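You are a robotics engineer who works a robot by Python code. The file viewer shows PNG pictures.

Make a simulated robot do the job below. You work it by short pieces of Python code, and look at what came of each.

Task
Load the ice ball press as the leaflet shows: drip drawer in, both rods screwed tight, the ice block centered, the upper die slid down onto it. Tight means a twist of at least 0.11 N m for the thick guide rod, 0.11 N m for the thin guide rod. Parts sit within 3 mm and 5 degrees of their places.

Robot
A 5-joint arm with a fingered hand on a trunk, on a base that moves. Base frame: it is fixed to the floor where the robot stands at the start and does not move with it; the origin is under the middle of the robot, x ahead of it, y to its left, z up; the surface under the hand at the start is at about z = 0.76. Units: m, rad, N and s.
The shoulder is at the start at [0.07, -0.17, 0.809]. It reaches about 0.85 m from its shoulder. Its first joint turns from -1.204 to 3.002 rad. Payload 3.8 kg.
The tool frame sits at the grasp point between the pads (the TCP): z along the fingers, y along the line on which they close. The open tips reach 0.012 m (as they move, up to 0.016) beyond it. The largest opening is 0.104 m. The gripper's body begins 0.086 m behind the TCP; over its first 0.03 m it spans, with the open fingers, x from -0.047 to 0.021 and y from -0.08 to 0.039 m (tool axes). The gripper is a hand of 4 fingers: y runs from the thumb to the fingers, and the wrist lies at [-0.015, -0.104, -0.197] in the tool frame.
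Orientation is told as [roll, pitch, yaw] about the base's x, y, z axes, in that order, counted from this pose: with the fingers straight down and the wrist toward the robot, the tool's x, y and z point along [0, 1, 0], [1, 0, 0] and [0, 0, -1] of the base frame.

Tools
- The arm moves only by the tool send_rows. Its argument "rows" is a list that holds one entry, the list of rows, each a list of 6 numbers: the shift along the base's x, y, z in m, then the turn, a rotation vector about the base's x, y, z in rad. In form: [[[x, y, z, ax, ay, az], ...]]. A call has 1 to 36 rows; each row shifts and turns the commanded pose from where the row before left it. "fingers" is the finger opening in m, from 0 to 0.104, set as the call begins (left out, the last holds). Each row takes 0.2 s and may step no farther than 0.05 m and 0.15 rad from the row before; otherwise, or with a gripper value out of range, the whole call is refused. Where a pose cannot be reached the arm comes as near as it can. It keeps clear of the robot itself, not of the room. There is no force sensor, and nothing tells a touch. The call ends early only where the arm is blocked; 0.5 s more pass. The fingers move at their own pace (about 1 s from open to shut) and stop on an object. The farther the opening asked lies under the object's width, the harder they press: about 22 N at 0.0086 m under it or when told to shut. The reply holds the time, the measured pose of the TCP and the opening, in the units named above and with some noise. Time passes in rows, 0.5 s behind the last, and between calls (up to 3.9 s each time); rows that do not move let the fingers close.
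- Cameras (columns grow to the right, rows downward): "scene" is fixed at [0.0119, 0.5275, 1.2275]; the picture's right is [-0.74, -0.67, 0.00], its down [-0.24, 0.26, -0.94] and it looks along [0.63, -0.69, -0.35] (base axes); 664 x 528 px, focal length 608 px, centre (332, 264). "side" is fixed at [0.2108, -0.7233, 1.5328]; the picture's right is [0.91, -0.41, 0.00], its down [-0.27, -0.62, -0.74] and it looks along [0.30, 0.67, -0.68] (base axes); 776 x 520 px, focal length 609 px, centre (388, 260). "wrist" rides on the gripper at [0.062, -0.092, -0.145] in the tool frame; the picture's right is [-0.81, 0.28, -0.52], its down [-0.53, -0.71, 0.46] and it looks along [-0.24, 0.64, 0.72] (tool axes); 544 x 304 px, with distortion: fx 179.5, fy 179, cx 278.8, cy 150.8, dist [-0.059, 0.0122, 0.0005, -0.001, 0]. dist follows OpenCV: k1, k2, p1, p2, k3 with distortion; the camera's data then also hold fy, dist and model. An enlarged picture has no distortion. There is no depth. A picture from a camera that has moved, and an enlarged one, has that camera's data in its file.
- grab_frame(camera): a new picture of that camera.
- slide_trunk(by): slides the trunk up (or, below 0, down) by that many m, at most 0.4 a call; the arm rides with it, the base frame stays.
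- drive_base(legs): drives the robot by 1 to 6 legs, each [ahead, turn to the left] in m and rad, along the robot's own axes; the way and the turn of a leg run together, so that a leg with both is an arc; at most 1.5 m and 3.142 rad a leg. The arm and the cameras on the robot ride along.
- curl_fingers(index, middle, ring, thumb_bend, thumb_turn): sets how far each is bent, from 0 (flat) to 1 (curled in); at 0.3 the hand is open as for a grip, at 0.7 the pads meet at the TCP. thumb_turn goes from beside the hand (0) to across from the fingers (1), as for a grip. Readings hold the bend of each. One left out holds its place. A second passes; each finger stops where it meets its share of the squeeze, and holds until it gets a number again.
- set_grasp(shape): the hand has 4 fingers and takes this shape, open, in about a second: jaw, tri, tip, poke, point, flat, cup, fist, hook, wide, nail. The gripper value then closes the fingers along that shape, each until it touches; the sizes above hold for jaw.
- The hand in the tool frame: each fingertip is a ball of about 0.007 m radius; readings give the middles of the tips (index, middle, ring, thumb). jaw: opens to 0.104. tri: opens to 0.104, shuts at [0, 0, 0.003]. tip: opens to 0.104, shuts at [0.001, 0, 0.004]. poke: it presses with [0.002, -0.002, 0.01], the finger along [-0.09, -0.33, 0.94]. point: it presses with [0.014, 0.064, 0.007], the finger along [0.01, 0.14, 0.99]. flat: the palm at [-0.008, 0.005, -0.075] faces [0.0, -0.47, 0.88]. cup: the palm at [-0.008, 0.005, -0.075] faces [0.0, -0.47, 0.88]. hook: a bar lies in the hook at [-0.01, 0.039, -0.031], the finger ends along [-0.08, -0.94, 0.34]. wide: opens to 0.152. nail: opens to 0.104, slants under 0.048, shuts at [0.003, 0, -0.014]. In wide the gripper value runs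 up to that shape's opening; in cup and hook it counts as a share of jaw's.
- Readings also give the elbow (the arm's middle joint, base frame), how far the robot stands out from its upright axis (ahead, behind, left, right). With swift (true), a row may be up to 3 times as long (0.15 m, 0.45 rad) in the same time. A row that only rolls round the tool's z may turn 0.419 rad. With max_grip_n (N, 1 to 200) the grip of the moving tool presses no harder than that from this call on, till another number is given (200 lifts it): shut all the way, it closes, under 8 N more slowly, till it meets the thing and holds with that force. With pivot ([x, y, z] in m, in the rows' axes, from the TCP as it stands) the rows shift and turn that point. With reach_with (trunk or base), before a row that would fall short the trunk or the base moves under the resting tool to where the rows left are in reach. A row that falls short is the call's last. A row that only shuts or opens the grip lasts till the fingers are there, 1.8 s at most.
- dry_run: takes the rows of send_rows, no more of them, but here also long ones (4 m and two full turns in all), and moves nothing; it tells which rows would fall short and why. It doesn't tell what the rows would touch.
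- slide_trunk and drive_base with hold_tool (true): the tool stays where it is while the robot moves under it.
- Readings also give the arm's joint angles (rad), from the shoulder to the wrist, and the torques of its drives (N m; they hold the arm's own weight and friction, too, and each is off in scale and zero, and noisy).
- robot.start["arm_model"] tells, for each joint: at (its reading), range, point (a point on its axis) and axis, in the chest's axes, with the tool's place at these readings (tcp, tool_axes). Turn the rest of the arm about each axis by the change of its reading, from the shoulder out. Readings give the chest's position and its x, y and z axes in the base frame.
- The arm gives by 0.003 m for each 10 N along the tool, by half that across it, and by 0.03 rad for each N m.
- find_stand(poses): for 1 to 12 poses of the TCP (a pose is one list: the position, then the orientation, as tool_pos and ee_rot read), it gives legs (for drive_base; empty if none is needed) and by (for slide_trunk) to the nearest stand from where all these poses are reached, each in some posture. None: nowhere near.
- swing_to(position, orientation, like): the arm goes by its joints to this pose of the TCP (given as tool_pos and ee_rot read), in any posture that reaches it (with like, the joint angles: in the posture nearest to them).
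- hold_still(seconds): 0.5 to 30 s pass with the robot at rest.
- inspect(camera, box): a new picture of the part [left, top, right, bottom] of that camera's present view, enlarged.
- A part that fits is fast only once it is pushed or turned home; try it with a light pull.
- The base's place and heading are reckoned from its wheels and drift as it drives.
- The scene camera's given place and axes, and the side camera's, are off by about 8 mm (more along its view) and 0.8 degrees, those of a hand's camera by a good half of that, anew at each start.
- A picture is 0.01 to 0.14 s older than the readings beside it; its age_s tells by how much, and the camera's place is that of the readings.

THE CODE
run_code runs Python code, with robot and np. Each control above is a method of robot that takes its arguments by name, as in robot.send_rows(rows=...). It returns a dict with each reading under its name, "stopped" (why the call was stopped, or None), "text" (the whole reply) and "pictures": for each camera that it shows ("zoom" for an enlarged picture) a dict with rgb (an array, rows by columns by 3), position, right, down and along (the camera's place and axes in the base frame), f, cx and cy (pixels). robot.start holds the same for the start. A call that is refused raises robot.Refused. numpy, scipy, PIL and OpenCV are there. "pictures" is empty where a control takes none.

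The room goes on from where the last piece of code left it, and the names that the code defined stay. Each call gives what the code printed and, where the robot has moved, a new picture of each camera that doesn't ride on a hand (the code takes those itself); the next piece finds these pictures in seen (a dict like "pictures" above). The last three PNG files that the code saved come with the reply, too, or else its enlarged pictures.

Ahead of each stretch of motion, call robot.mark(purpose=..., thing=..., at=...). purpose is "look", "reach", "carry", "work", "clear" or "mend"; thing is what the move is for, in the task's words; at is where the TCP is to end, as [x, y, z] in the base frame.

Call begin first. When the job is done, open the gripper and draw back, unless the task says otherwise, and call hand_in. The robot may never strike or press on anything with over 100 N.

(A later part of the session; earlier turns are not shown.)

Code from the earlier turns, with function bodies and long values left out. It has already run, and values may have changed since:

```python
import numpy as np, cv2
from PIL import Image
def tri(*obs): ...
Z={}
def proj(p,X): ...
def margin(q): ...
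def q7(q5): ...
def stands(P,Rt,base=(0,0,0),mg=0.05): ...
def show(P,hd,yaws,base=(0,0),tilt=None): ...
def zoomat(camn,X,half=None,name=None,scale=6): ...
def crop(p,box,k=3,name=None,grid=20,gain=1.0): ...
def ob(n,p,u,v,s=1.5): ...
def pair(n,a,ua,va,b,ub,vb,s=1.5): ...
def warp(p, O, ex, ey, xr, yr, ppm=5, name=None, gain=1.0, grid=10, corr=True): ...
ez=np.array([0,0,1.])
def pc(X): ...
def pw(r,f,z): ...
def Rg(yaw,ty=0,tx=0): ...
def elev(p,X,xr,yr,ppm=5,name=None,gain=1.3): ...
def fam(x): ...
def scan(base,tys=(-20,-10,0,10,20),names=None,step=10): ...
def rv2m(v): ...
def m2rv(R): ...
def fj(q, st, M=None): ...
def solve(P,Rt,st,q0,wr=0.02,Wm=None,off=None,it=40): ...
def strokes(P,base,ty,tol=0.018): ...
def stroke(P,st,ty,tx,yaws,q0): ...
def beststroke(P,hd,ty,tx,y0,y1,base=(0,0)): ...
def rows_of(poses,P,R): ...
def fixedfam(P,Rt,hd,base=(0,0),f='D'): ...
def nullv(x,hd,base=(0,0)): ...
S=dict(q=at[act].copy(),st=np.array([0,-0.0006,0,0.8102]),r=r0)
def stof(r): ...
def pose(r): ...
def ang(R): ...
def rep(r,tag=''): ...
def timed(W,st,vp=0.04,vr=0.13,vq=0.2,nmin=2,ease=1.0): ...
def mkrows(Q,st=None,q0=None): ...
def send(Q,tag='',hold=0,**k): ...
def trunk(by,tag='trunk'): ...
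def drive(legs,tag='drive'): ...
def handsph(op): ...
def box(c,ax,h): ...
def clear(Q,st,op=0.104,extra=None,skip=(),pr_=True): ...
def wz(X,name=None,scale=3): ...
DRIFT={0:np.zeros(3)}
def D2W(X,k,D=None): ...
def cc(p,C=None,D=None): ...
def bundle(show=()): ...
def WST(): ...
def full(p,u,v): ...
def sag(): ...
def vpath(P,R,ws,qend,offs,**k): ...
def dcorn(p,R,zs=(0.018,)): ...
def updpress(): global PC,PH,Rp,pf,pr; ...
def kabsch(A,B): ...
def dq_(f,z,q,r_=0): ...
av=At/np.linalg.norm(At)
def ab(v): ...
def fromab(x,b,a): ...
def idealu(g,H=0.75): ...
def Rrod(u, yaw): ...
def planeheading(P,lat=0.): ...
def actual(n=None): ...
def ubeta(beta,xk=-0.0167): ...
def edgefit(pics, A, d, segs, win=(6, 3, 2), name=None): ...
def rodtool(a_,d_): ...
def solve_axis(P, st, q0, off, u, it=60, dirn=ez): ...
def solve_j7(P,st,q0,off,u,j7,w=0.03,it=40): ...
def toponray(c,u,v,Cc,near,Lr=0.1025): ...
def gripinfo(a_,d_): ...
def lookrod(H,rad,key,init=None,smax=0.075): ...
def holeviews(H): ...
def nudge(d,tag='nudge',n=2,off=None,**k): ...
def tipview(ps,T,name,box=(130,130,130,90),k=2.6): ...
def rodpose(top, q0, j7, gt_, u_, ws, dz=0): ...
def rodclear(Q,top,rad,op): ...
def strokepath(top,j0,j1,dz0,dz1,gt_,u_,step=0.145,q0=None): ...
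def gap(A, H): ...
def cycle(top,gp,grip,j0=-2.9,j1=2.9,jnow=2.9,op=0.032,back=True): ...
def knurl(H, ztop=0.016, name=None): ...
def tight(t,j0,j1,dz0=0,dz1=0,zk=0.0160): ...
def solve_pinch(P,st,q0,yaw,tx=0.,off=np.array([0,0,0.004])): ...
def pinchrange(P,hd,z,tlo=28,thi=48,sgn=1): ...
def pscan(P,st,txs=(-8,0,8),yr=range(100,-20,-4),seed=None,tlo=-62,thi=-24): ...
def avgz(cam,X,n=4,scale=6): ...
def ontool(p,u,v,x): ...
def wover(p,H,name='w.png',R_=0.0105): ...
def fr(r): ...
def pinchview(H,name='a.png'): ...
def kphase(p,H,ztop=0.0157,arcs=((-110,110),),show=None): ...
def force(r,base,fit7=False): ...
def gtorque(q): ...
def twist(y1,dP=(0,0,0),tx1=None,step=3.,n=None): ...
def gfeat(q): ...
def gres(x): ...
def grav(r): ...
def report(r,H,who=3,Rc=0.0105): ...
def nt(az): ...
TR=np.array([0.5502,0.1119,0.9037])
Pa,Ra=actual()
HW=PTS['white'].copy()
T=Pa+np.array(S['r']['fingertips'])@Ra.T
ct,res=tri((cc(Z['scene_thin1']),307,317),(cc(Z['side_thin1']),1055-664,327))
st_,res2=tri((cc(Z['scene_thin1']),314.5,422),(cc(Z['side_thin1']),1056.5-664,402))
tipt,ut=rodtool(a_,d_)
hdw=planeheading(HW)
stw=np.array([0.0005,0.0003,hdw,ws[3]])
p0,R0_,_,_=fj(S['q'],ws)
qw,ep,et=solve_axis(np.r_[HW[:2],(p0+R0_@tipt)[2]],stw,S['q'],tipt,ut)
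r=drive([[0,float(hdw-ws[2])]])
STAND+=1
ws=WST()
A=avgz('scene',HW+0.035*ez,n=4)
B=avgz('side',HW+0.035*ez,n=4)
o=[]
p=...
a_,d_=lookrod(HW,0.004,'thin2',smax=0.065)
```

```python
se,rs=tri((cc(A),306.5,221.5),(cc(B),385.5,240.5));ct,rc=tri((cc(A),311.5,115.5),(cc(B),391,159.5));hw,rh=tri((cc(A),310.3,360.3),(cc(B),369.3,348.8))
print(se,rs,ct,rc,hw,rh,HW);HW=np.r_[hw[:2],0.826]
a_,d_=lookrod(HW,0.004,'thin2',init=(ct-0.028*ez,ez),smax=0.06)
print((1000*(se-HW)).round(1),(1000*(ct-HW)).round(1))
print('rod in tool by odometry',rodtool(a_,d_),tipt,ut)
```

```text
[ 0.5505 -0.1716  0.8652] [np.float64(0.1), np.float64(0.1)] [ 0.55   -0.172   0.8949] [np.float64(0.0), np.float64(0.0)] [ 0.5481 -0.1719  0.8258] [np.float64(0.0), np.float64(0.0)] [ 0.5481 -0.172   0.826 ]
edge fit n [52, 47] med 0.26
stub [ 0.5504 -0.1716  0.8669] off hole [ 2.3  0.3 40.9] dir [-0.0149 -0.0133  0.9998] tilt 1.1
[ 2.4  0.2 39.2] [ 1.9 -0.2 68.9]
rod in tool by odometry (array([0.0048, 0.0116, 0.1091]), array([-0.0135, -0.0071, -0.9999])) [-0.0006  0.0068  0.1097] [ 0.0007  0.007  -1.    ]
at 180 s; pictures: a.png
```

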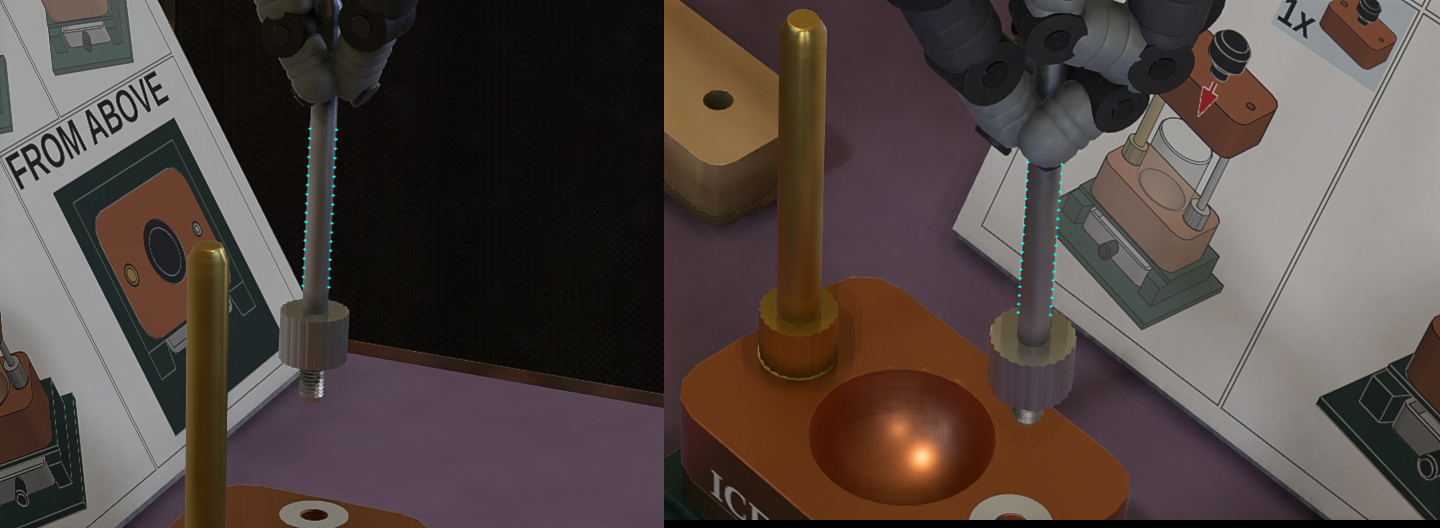

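```python
DRIFT[STAND]=DRIFT[STAND]+np.array([0.002,0.0,0.007]);ws=WST();print(ws,DRIFT[STAND])
p,R,_,_=fj(S['q'],ws);tipt=R.T@(np.r_[(a_-0.0297*d_)[:2],se[2]]-p);ut=R.T@d_;print(tipt,ut)
W=[S['q']];q=S['q']
for dz in(0.022,0.005):
    q,ep,et=solve_axis(HW+dz*ez,ws,q,tipt,ut);W.append(q)
Q=timed(W,ws,vp=0.012);print(len(Q),q)
r=send(Q,'over hole');print(np.array(r['fingertips'])*1000)
def stubview(H,name='b.png'):
    A=avgz('scene',H+0.02*ez,n=4);B=avgz('side',H+0.02*ez,n=4);o=[]
    for p in(A,B):
        u,v=proj(cc(p),H)[0];print(round(u,1),round(v,1));u=int(u);v=int(v)
        im=(255*(p['rgb']/255.)**0.7).astype(np.uint8);o.append(crop({'rgb':im},(u-70,v-150,u+70,v+40),5))
    Image.fromarray(np.hstack(o)).save(name);return A,B
A,B=stubview(HW)
a_,d_=lookrod(HW,0.004,'thin3',init=(HW+0.0067*ez,ez),smax=0.06)
```

```text
[ 0.0012  0.0003 -0.0063  1.4675] [ 0.0019  0.0002 -0.0007]
[0.0009 0.0087 0.1108] [-0.0134 -0.0071 -0.9999]
5 [ 0.1555  0.0237  1.5304 -1.0477  0.0171]
over hole t 182.0 stopped None P [ 0.5407 -0.1699  0.9418] ang [-1.72 -0.34  0.4 ] open 0.0004
   st [-0.001  -0.0003 -0.0051  1.4686] dq [ 0.006 -0.001 -0.008  0.003  0.007] dP [ 2.4  1.1 -1.1] dR [ 0.007 -0.    -0.007] tq [11.44  1.58  7.88  0.64  0.18]
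[[  9.3   4.4   2.5]
 [ -8.4   3.5   3. ]
 [-25.8  -4.1 -66.1]
 [  0.9  -2.3   1.4]]
312.2 307.0
373.2 308.4
edge fit n [50, 49] med 0.26
stub [ 0.548  -0.1716  0.8327] off hole [-0.2  0.3  6.7] dir [ 0.     -0.0012  1.    ] tilt 0.1
at 182 s; pictures: scene, side, b.png, a.png
```

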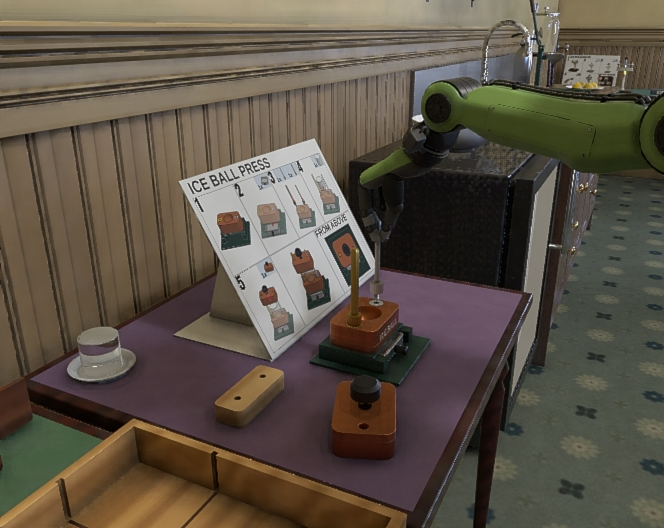

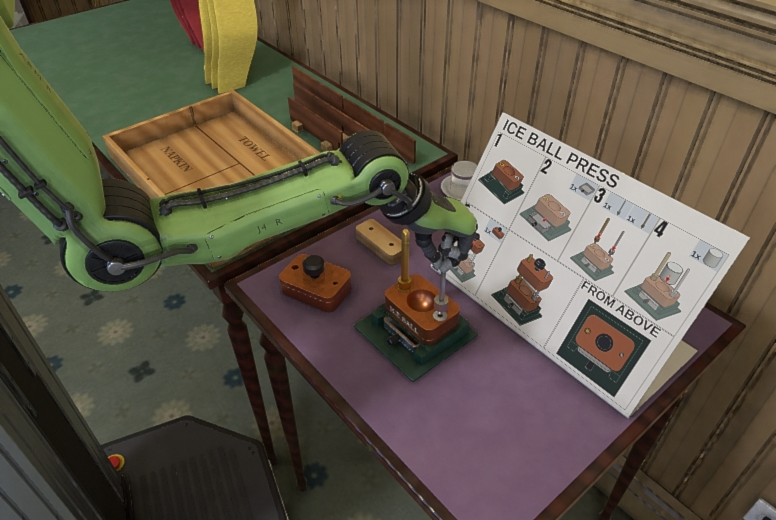

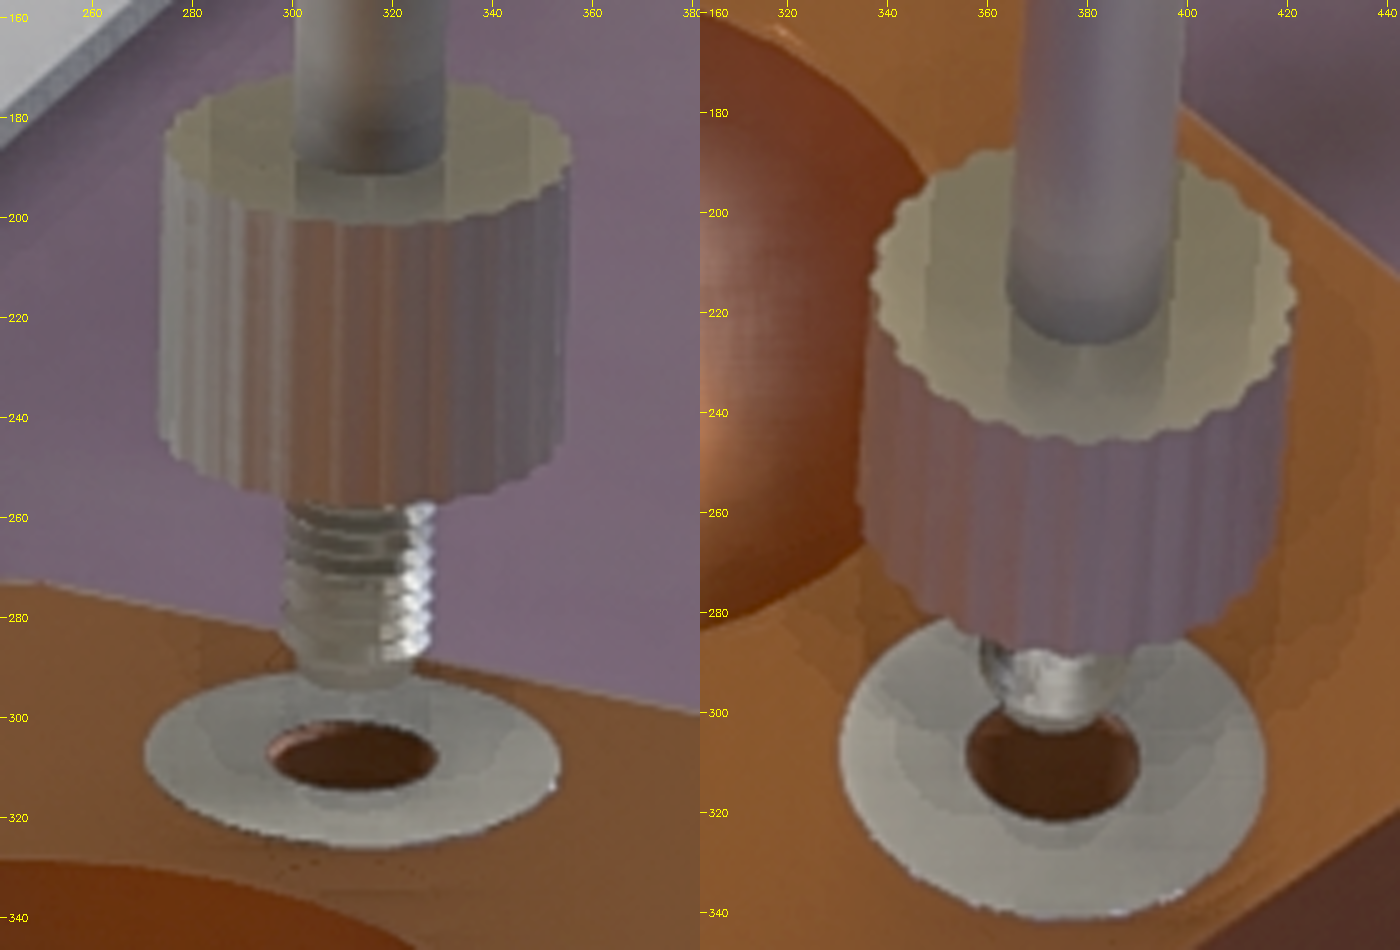

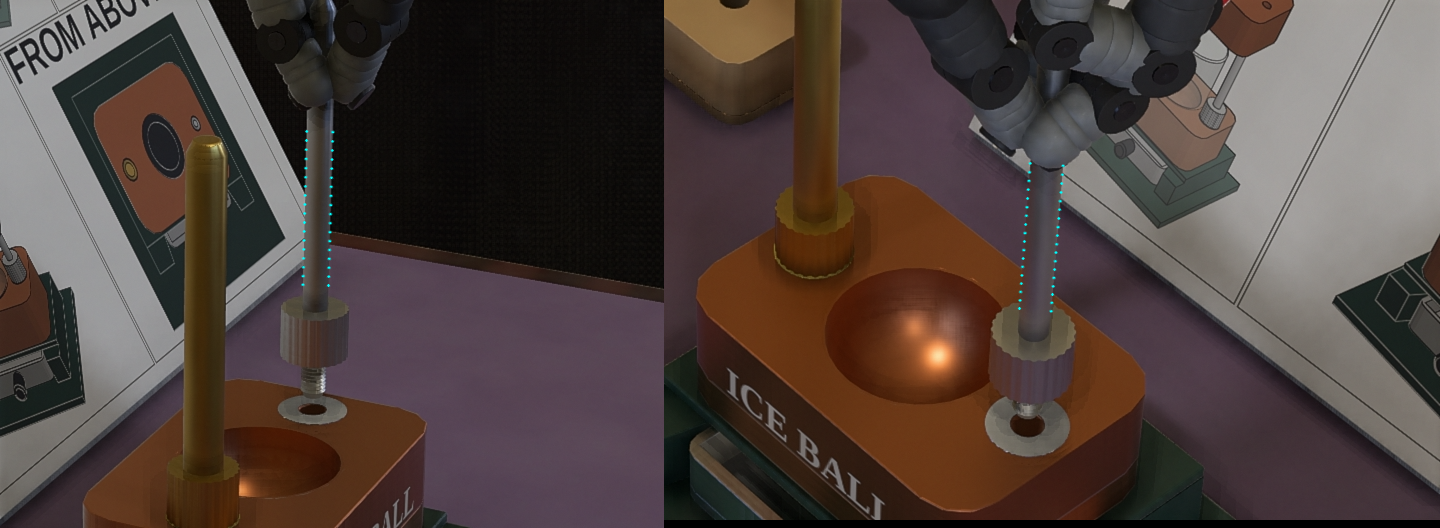

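```python
r=trunk(-0.016);S['st'][3]=stof(r)[3]-0.0011;print(np.array(r['fingertips'])*1000,force(r,grav(r)))
A,B=stubview(HW);print(gap(A,HW))
a_,d_=lookrod(HW,0.004,'thin4',init=(HW-0.009*ez,ez),smax=0.06)
```

```text
trunk t 182.8 stopped None P [ 0.5408 -0.1701  0.9266] ang [-1.72 -0.46  0.4 ] open 0.0004
   st [-0.0009 -0.0005 -0.0051  1.4551] dq [ 0.006 -0.001 -0.012  0.006  0.007] dP [ 2.4  1.1 -2.8] dR [ 0.005 -0.    -0.007] tq [11.54  1.87  7.53  0.87  0.16]
[[  9.3   4.4   2.5]
 [ -8.4   3.5   3. ]
 [-25.8  -4.1 -66.1]
 [  0.9  -2.3   1.4]] (array([ 1.379, -0.931,  0.375]), array([-0.16, -0.25,  0.06,  0.04, -0.04]))
312.2 307.0
373.2 308.4
(np.float64(19.5), np.float64(3.3))
edge fit n [51, 51] med 0.25
stub [ 0.5482 -0.1717  0.817 ] off hole [ 0.1  0.2 -9. ] dir [-0.0013 -0.0019  1.    ] tilt 0.1
at 183 s; pictures: scene, side, b.png, a.png
```

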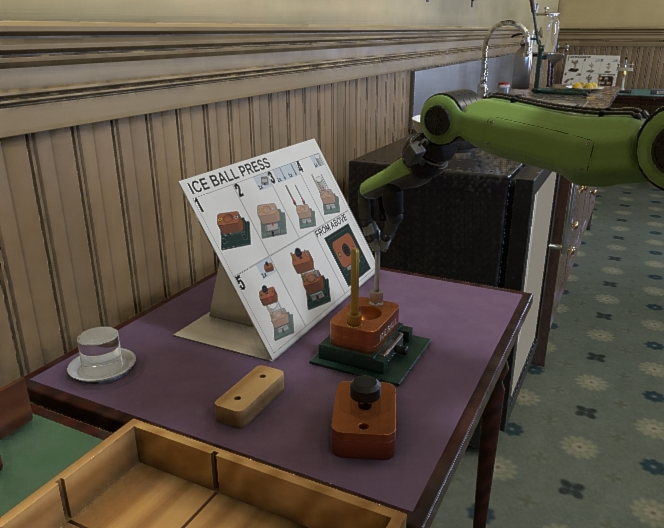

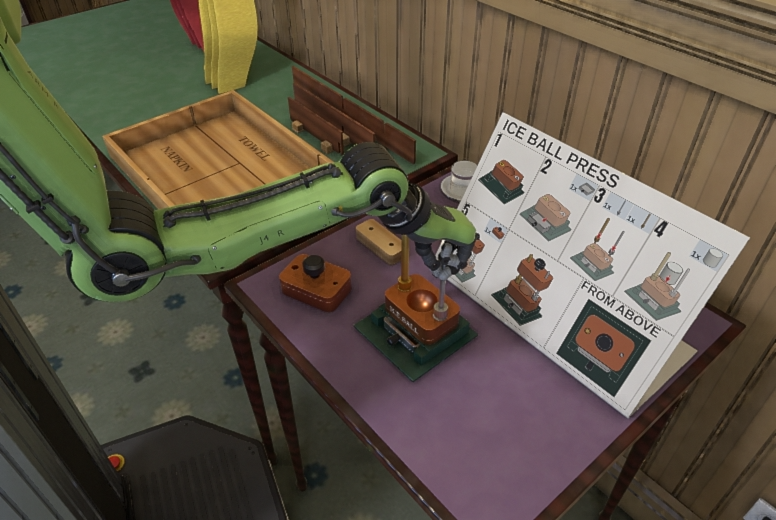

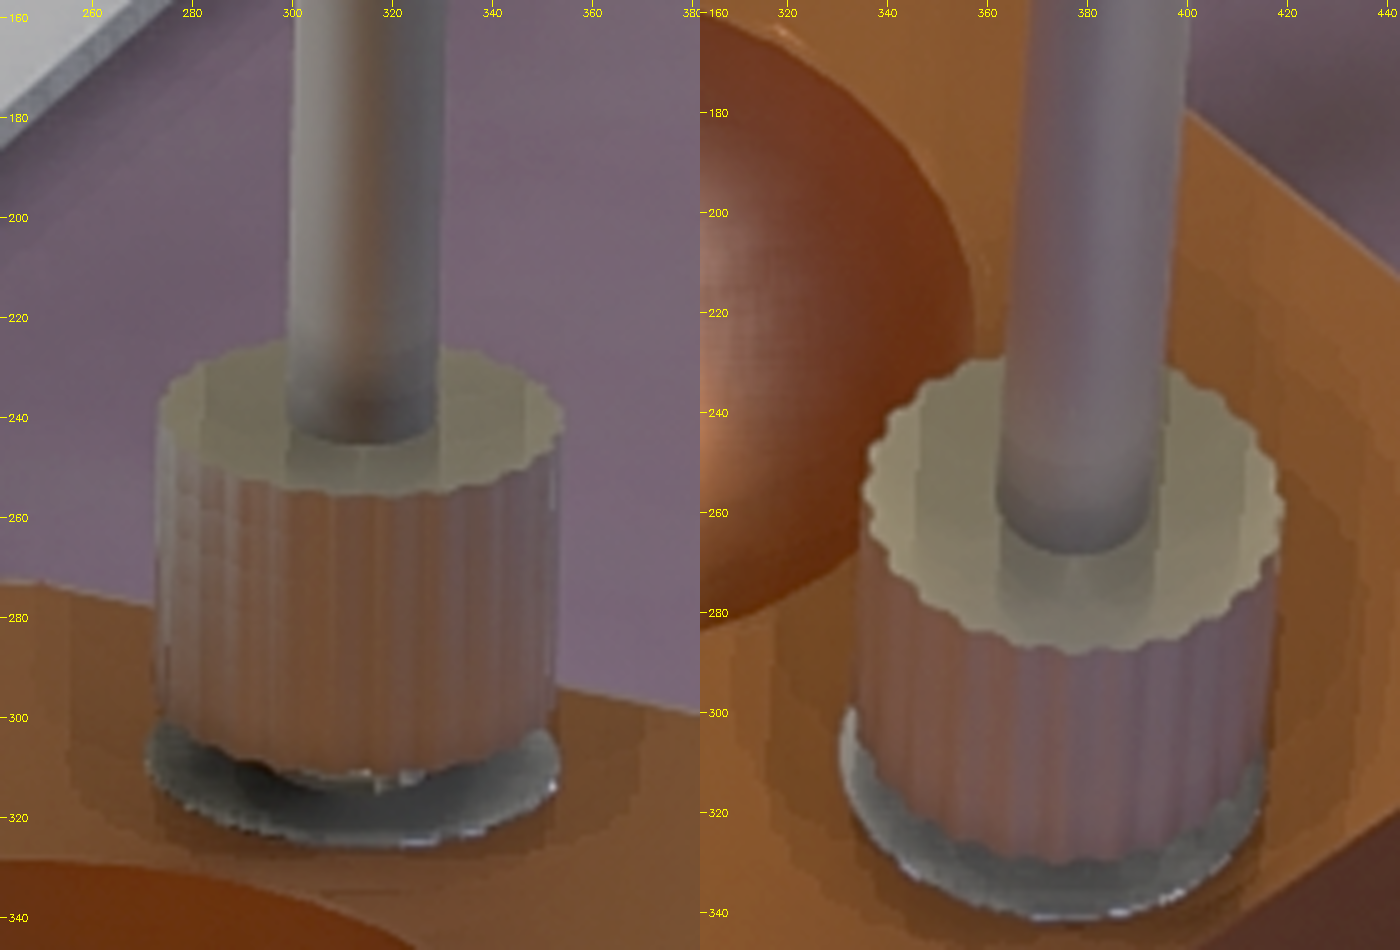

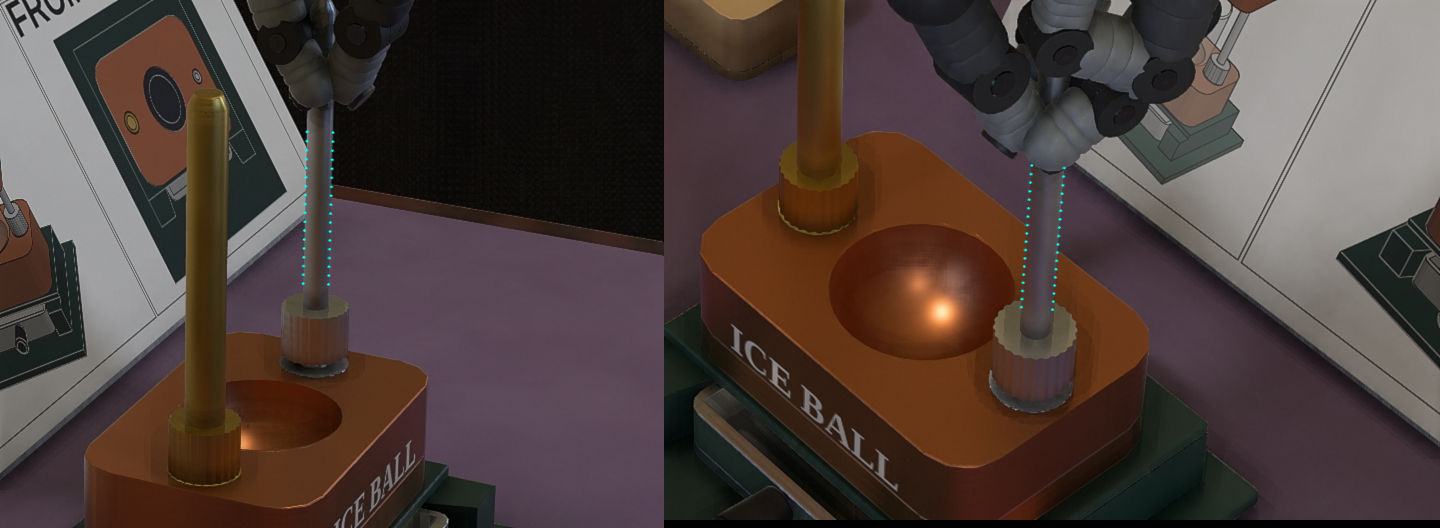

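```python
H=HW.copy();ws=WST();top=np.r_[HW[:2],0.826+0.1185+0.0036]
SG=np.array([0.0005,0.0,-0.003]);gS=fromab(0,1.5,-16);uS=idealu(gS,0.74);print(gS,uS)
p,R,_,_=fj(S['q'],ws);g0=R.T@(top-SG-p);u0=R.T@ez;print(g0,u0)
j0=S['q'][4];j1=-2.9;W=[S['q']];q=S['q'].copy()
for s in np.linspace(0,1,41)[1:]:
    lam=min(1,s/0.4);lam=lam*lam*(3-2*lam);j7=j0+(j1-j0)*(s**1.5)
    dev=(1-lam)*(u0-uS);u=uS+rv2m(-av*(j7-j0))@dev;u/=np.linalg.norm(u);g=g0+(gS-g0)*lam
    if lam<1:q,ep,et=solve_j7(top-SG,ws,q,g,u,j7)
    else:q,ep,er=rodpose(top,q,j7,gS,uS,ws)
    W.append(q.copy())
W=np.array(W);Q=timed(W,ws,vp=0.04,vr=0.26,vq=0.33)
def rodgap(q,op=0.034):
    p,R,_,_=fj(q,ws);h=op/2+0.007;P=p+SG+np.array([[0.009,h,0.004],[-0.009,h,0.004],[0,-h,0.003],[0,-h-0.006,-0.012],[0.009,h+0.011,-0.008],[-0.009,h+0.011,-0.008]])@R.T
    dz=np.maximum(P[:,2]-top[2],0);return (1000*(np.hypot(np.hypot(*(P[:,:2]-top[:2]).T),dz)-0.012)).min().round(1)
for q in Q:p,R,_,_=fj(q,ws);print(q.round(2),ang(R),(1000*R.T@(top-SG-p)).round(1),rodgap(q))
clear(Q,ws,op=0.034,skip=('thin',));rows=np.array(mkrows(Q));print(np.linalg.norm(rows[:,3:],axis=1).max())
```

```text
[-0.     -0.0084 -0.0137] [-0.0203 -0.5645 -0.8252]
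[-0.001   0.0072 -0.0228] [-0.0134 -0.0071 -0.9999]
[ 0.19  0.02  1.51 -1.11 -0.04] [ 1.55 -2.63  3.56] [ -0.9   5.7 -21.9] 6.7
[ 0.28  0.02  1.43 -1.25 -0.15] [ 7.11 -4.71 11.08] [ -0.7   2.3 -20. ] 6.2
[ 0.42  0.01  1.25 -1.4  -0.31] [16.56 -5.1  22.15] [ -0.4  -2.5 -17.2] 5.9
[ 0.55 -0.    1.04 -1.48 -0.49] [27.82 -3.08 30.87] [ -0.1  -6.5 -14.8] 6.1
[ 0.62 -0.02  0.93 -1.5  -0.72] [41.15 -1.22 34.39] [ -0.   -8.4 -13.7] 6.7
[ 0.6  -0.03  0.95 -1.51 -0.95] [55.09 -1.23 34.47] [ -0.   -8.4 -13.7] 6.7
[ 0.59 -0.04  0.98 -1.53 -1.19] [69.03 -1.22 34.51] [ -0.   -8.4 -13.7] 6.7
[ 0.57 -0.05  1.01 -1.55 -1.43] [82.96 -1.19 34.53] [ -0.   -8.4 -13.7] 6.7
[ 0.54 -0.05  1.05 -1.58 -1.67] [96.9  -1.15 34.5 ] [ -0.   -8.4 -13.7] 6.7
[ 0.52 -0.06  1.09 -1.61 -1.91] [110.84  -1.14  34.45] [  0.   -8.4 -13.7] 6.7
[ 0.5  -0.06  1.13 -1.64 -2.16] [124.78  -1.15  34.4 ] [  0.   -8.4 -13.7] 6.7
[ 0.47 -0.05  1.17 -1.66 -2.4 ] [138.72  -1.18  34.36] [  0.   -8.4 -13.7] 6.7
[ 0.45 -0.05  1.2  -1.69 -2.65] [152.65  -1.22  34.34] [ -0.   -8.4 -13.7] 6.7
[ 0.44 -0.04  1.22 -1.7  -2.82] [161.95  -1.24  34.35] [  0.   -8.4 -13.7] 6.7
[ 0.44 -0.04  1.23 -1.71 -2.9 ] [166.59  -1.25  34.36] [ -0.   -8.4 -13.7] 6.7
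{'thick': (0.004, 10, 10)}
0.2432758143078148
at 183 s; pictures: none, as the robot has not moved
```

```python
robot.mark(purpose='work',thing='thin guide rod (screw in)',at=[0.548,-0.172,0.933])
r=send(np.vstack([[S['q']],Q]),'regrip',fingers=0.033,swift=True);print([ab(t) for t in r['fingertips']])
def topview(top,name='a.png'):
    Pa,Ra=actual();T=Pa+np.array(S['r']['fingertips'])@Ra.T;print('rod top in roll frame',ab(Ra.T@(top-Pa)))
    A=avgz('scene',top-0.012*ez,n=3);B=avgz('side',top-0.012*ez,n=3)
    tipview([A,B],T,name,box=(150,150,150,120),k=2.8);print([proj(cc(p),top)[0].round(1) for p in(A,B)])
    p,wv=wz(top-0.01*ez,None,scale=4);wover(p,top-0.0157*ez,R_=0.004)
topview(top);print(gap(avgz('scene',HW+0.01*ez,n=2),HW))
```

```text
regrip t 187.3 stopped None P [ 0.5482 -0.1708  0.9331] ang [166.43  -1.32  34.45] open 0.0348
   st [-0.001  -0.0007 -0.0051  1.4553] dq [ 0.004 -0.001 -0.012  0.011  0.004] dP [ 1.8  1.3 -3.3] dR [ 0.001 -0.002 -0.004] tq [14.38  0.52  6.25 -0.02  0.19]
[array([ 9. , 16.5, 17.3]), array([-9.3, 16.2, 17.9]), array([-25.6,  27. , -48.3]), array([ -0.2, -21.4, -11.3])]
rod top in roll frame [  1.    2.3 -14.9]
scene [[371.3, 324.6], [313.8, 338.7], [292.3, 99.4], [253.4, 190.0]]
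side [[314.4, 346.0], [297.7, 294.7], [262.7, 51.3], [469.9, 218.9]]
[array([313.7, 195. ]), array([377.3, 220.9])]
(np.float64(19.5), np.float64(3.2))
at 187 s; pictures: scene, side, a.png, w.png
```

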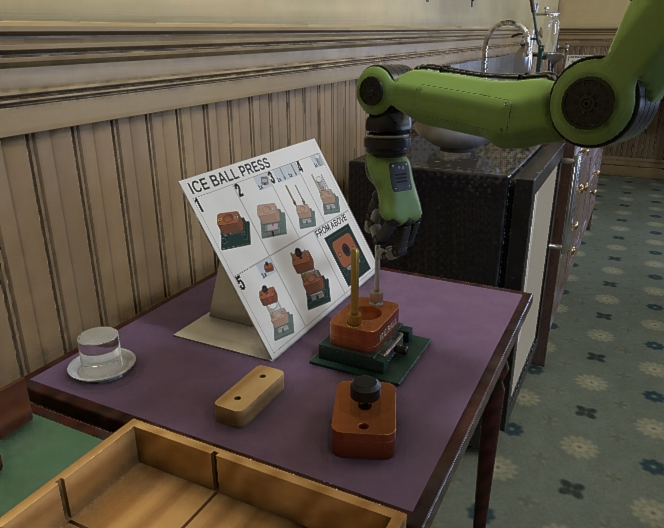

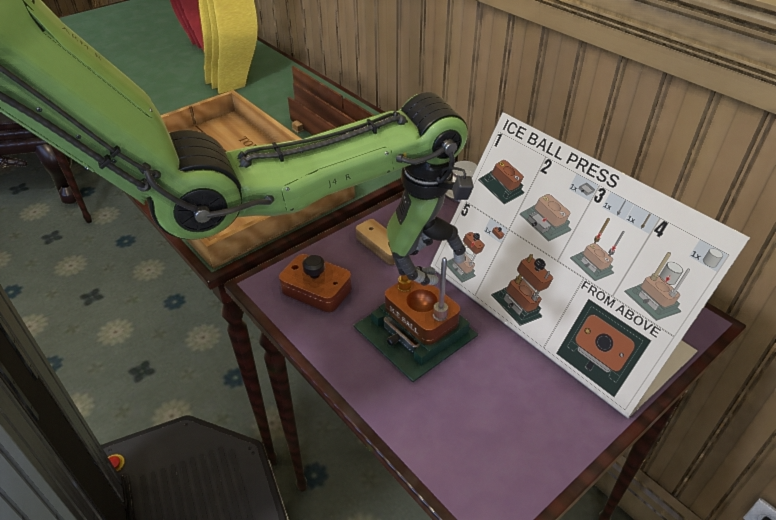

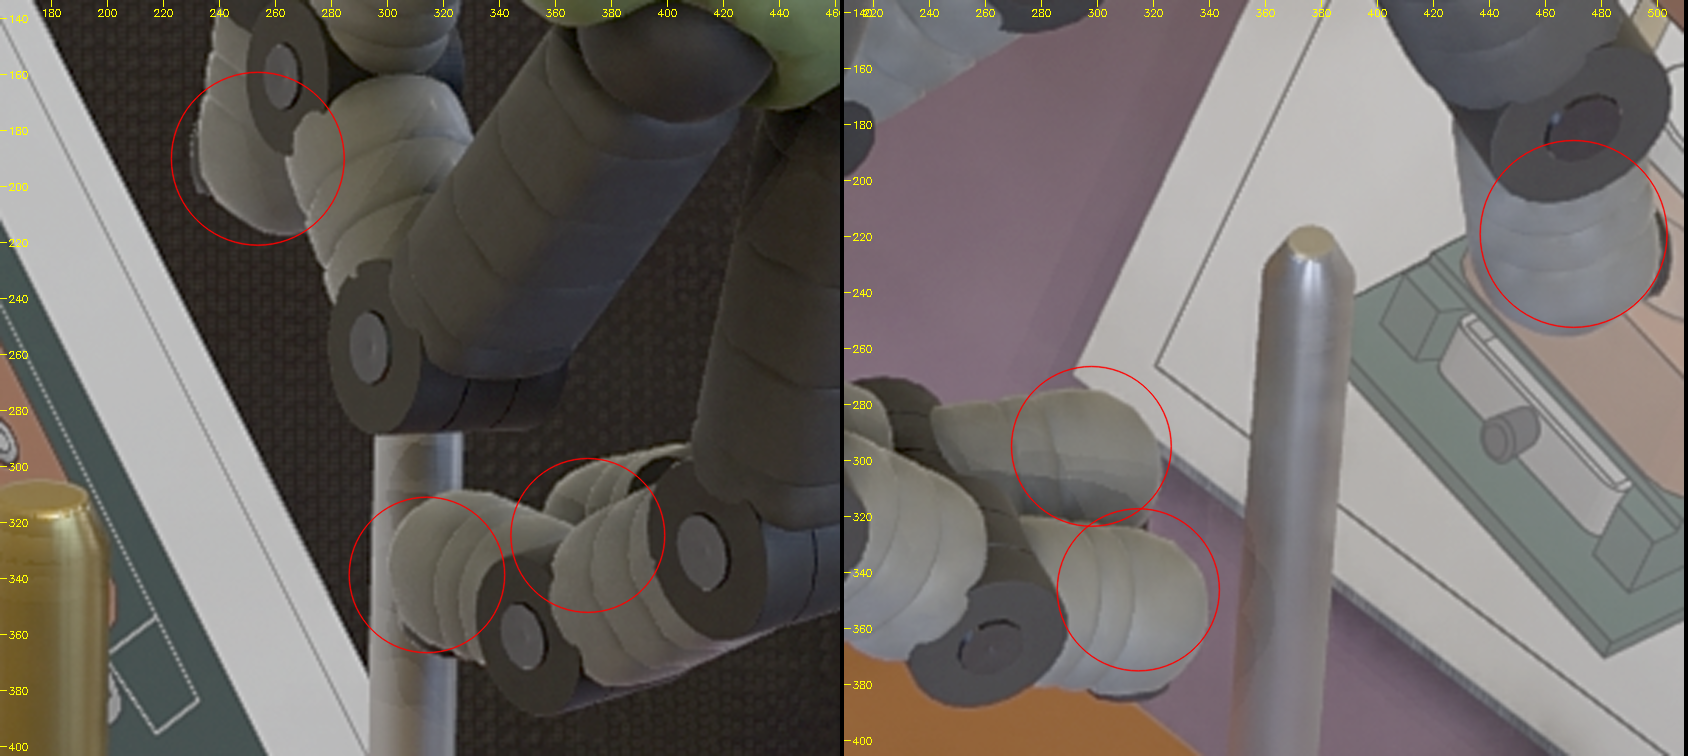

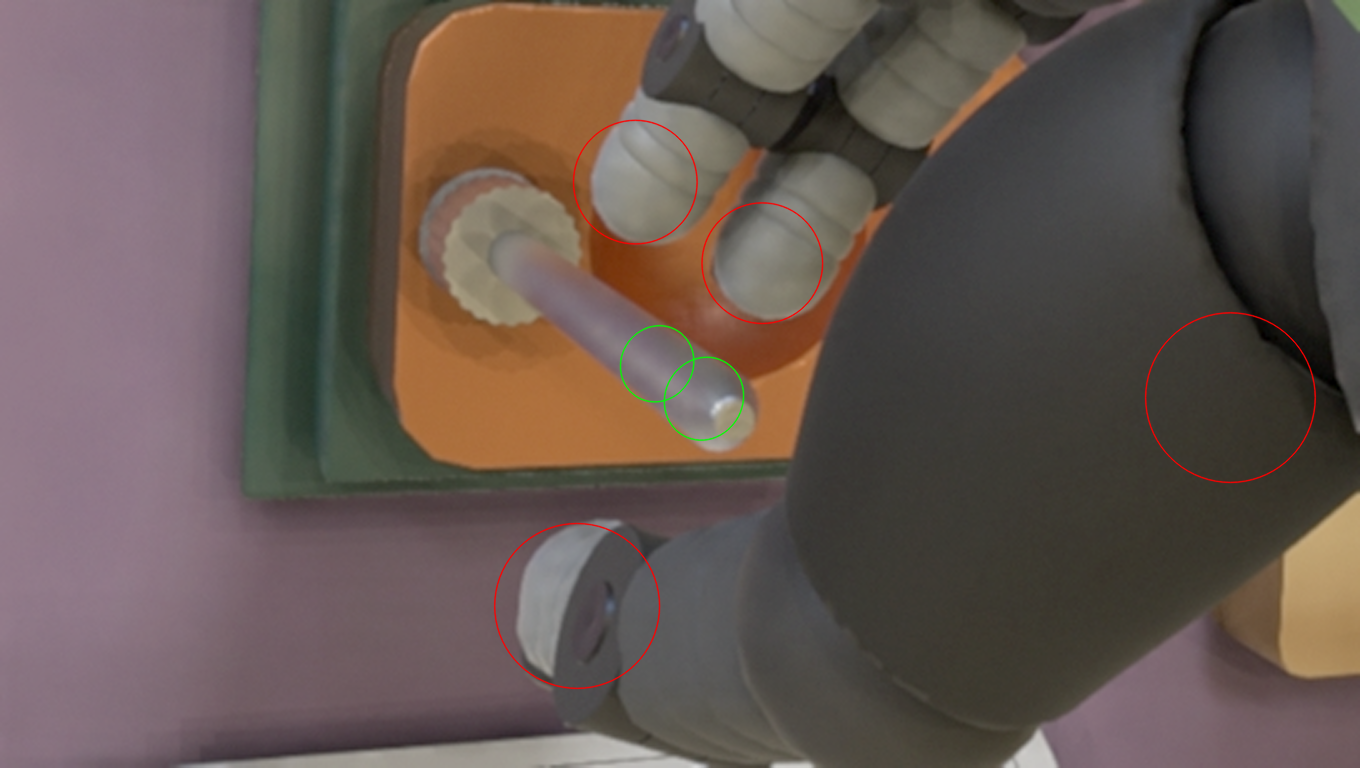

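```python
DRIFT[STAND]=np.array([0.0003,-0.001,-0.0007]);SG=np.array([0.0019,0.0013,-0.0033]);ws=WST()
print(rodpose(top,S['q'],-2.9,gS,uS,ws)[0]-S['q'])
r=cycle(top,3.6,8.5,back=False);print(force(r,grav(r)))
A=avgz('scene',HW+0.01*ez,n=3);print(gap(A,HW));topview(top-0.001*ez)
```

```text
[ 0.0007  0.0001 -0.0001 -0.0006 -0.    ]
turn t 195.4 stopped None P [ 0.5518 -0.1687  0.9318] ang [-166.25   -1.27   34.56] open 0.0053
   st [ 0.0015  0.0002 -0.0053  1.4535] dq [ 0.011 -0.004 -0.023  0.014  0.011] dP [ 2.9  2.3 -1.4] dR [ 0.002 -0.003 -0.01 ] tq [10.53  3.13  5.84 -1.18  0.32]
[array([8.2, 0.7, 2.3]), array([-9. ,  5.1,  6.5]), array([-25.1,  37. , -55. ]), array([-2.6, -6.4, -3. ])]
(array([-4.844, -3.884,  0.376]), array([ 0.83,  0.07, -0.39, -0.04, -0.01]))
(np.float64(18.6), np.float64(2.5))
rod top in roll frame [  0.5   4.8 -15.1]
scene [[311.8, 251.1], [299.5, 286.8], [390.2, 75.3], [268.8, 239.5]]
side [[403.8, 285.4], [341.0, 265.9], [217.2, 85.9], [397.9, 233.2]]
[array([313.6, 195.1]), array([377., 221.])]
at 195 s; pictures: scene, side, a.png, w.png
```

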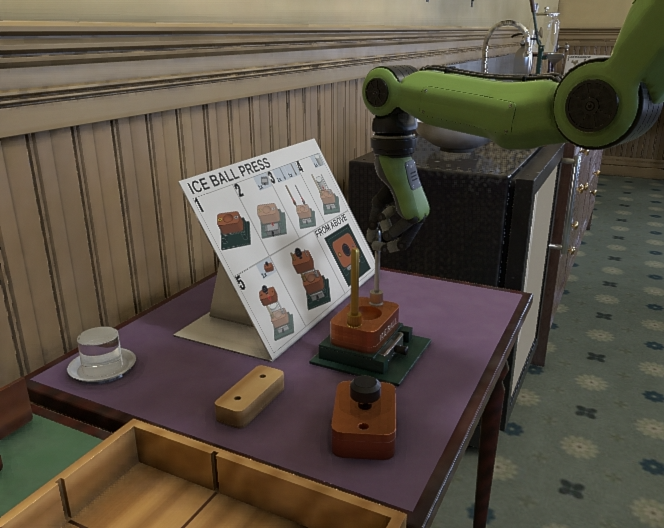

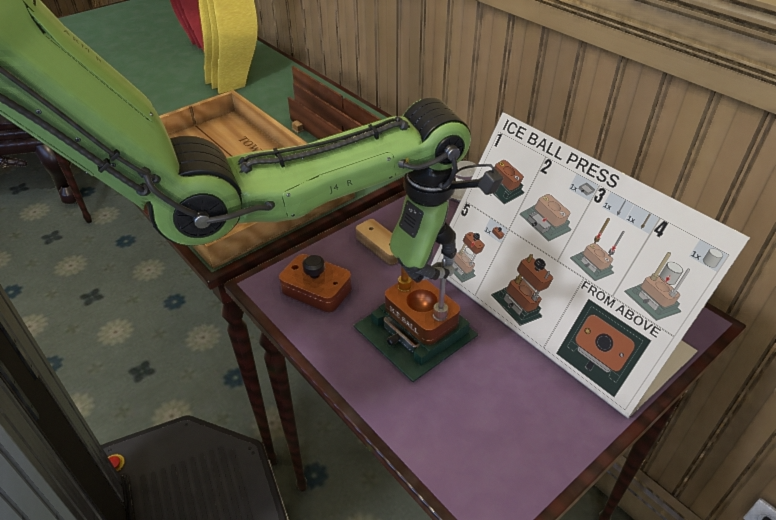

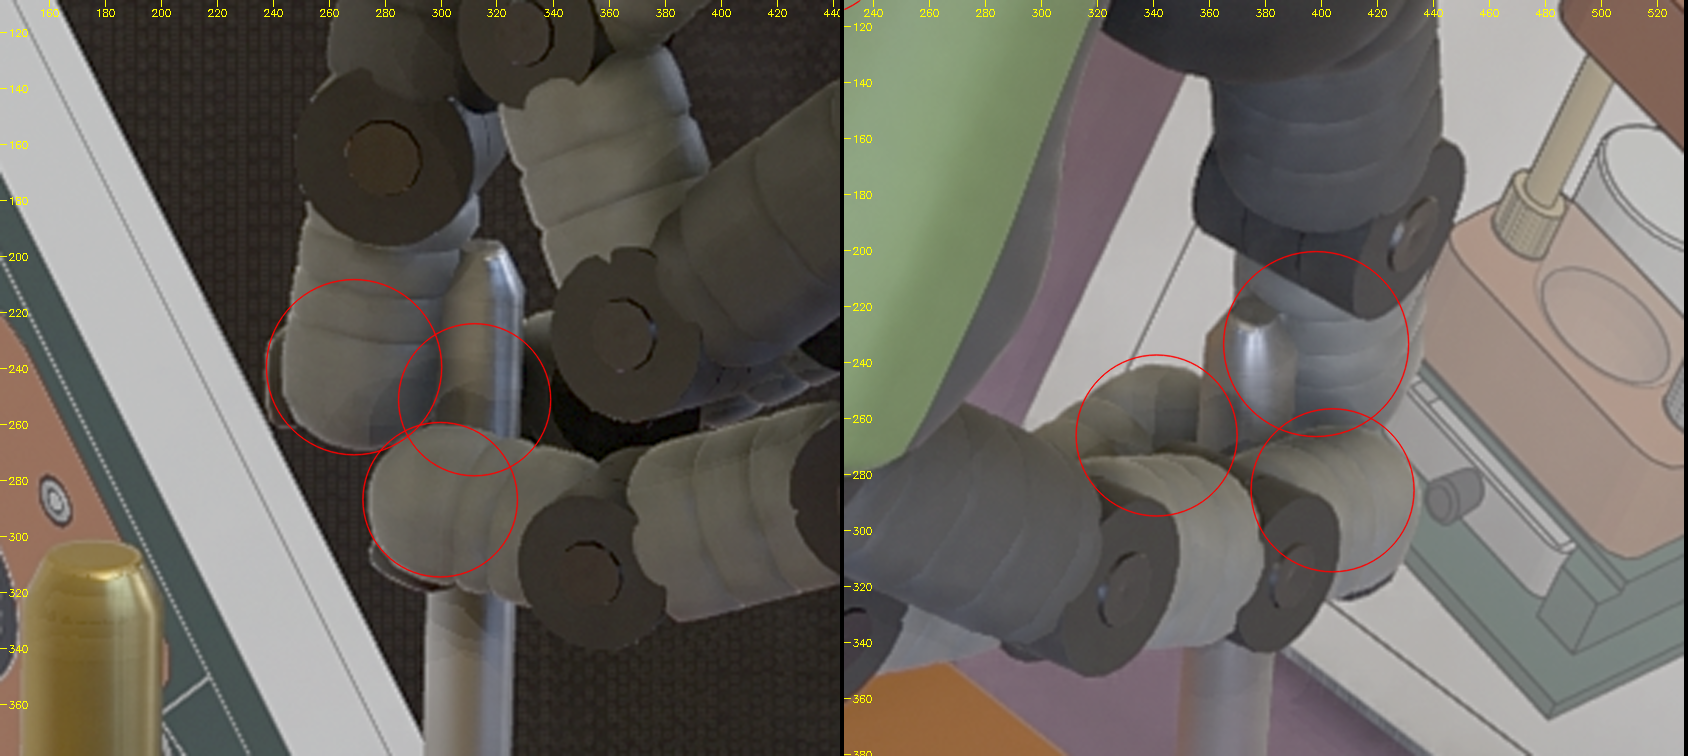

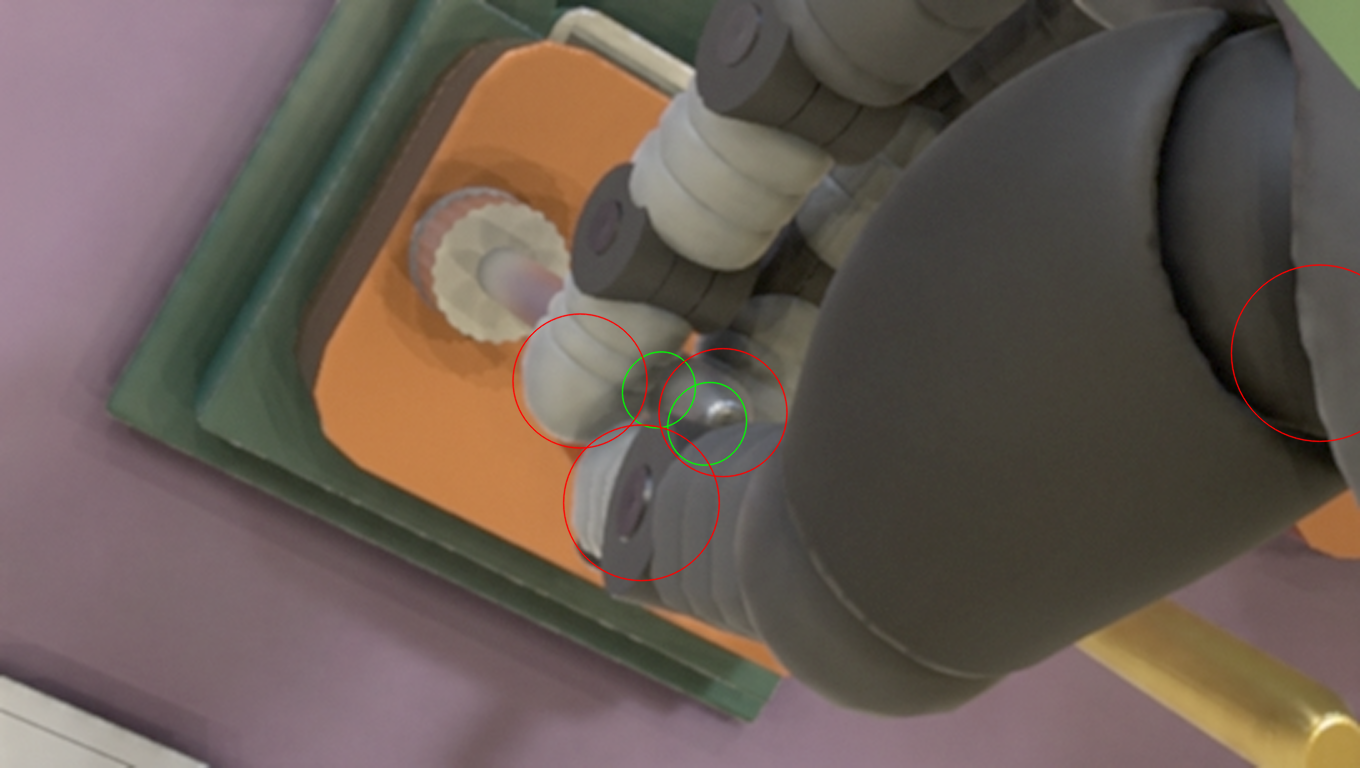

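```python
def gapm(H,n=3):
    v=[gap(avgz('scene',H+0.01*ez,n=2),H) for _ in range(n)];return np.median(np.array(v),0)
g=gapm(HW)[0]
for k in range(2):
    r=cycle(top,g-15.9,9.5,op=0.028);g2=gapm(HW);print('gap',g,'->',g2,force(r,grav(r))[0])
    ok=g-g2[0]>0.6;g=g2[0]
    if not ok:break
A,B=stubview(HW)
```

```text
back t 200.5 stopped None P [ 0.549  -0.1717  0.9322] ang [166.34  -1.28  34.33] open 0.0261
   st [-0.0005 -0.     -0.0051  1.4537] dq [ 0.007  0.001 -0.016  0.01   0.008] dP [ 1.9 -0.3 -1.5] dR [ 0.001  0.    -0.006] tq [13.99  0.65  6.13 -0.09  0.17]
turn t 208.2 stopped None P [ 0.552  -0.1686  0.9325] ang [-166.14   -1.28   34.39] open 0.0015
   st [ 0.0013  0.0027 -0.0052  1.4532] dq [ 0.011 -0.002 -0.017  0.009  0.011] dP [ 3.2 -0.2  0.5] dR [ 0.001  0.    -0.008] tq [10.75  4.17  5.74 -1.39  0.42]
[array([ 8.1, -0.7,  2.4]), array([-9.4,  1.3,  3.6]), array([-24.9,  35.9, -54.8]), array([-1.5, -6. , -2.5])]
gap 18.6 -> [17.8  1.8] [-5.894 -5.532  1.293]
back t 213.2 stopped None P [ 0.5487 -0.1715  0.9328] ang [166.18  -1.37  34.27] open 0.0283
   st [-0.0003 -0.0004 -0.0051  1.4528] dq [ 0.005 -0.001 -0.009  0.001  0.01 ] dP [1.4 0.3 0.8] dR [ 0.003  0.001 -0.008] tq [13.42  0.83  6.48 -0.18  0.07]
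turn t 220.9 stopped None P [ 0.552  -0.1696  0.932 ] ang [-166.44   -1.18   34.44] open 0.0001
   st [ 0.0024  0.0005 -0.0052  1.453 ] dq [ 0.013 -0.002 -0.015  0.005  0.012] dP [2.1 1.  1. ] dR [-0.    -0.001 -0.014] tq [11.47  3.68  6.33 -0.97  0.36]
[array([ 8.5, -1.3,  3.3]), array([-8.9,  0.2,  3.6]), array([-25.4,  35.8, -55.7]), array([-0.5, -7.6, -2.4])]
gap 17.8 -> [16.7  0.8] [-4.082 -4.749  1.378]
312.2 307.0
373.2 308.4
at 221 s; pictures: scene, side, b.png
```

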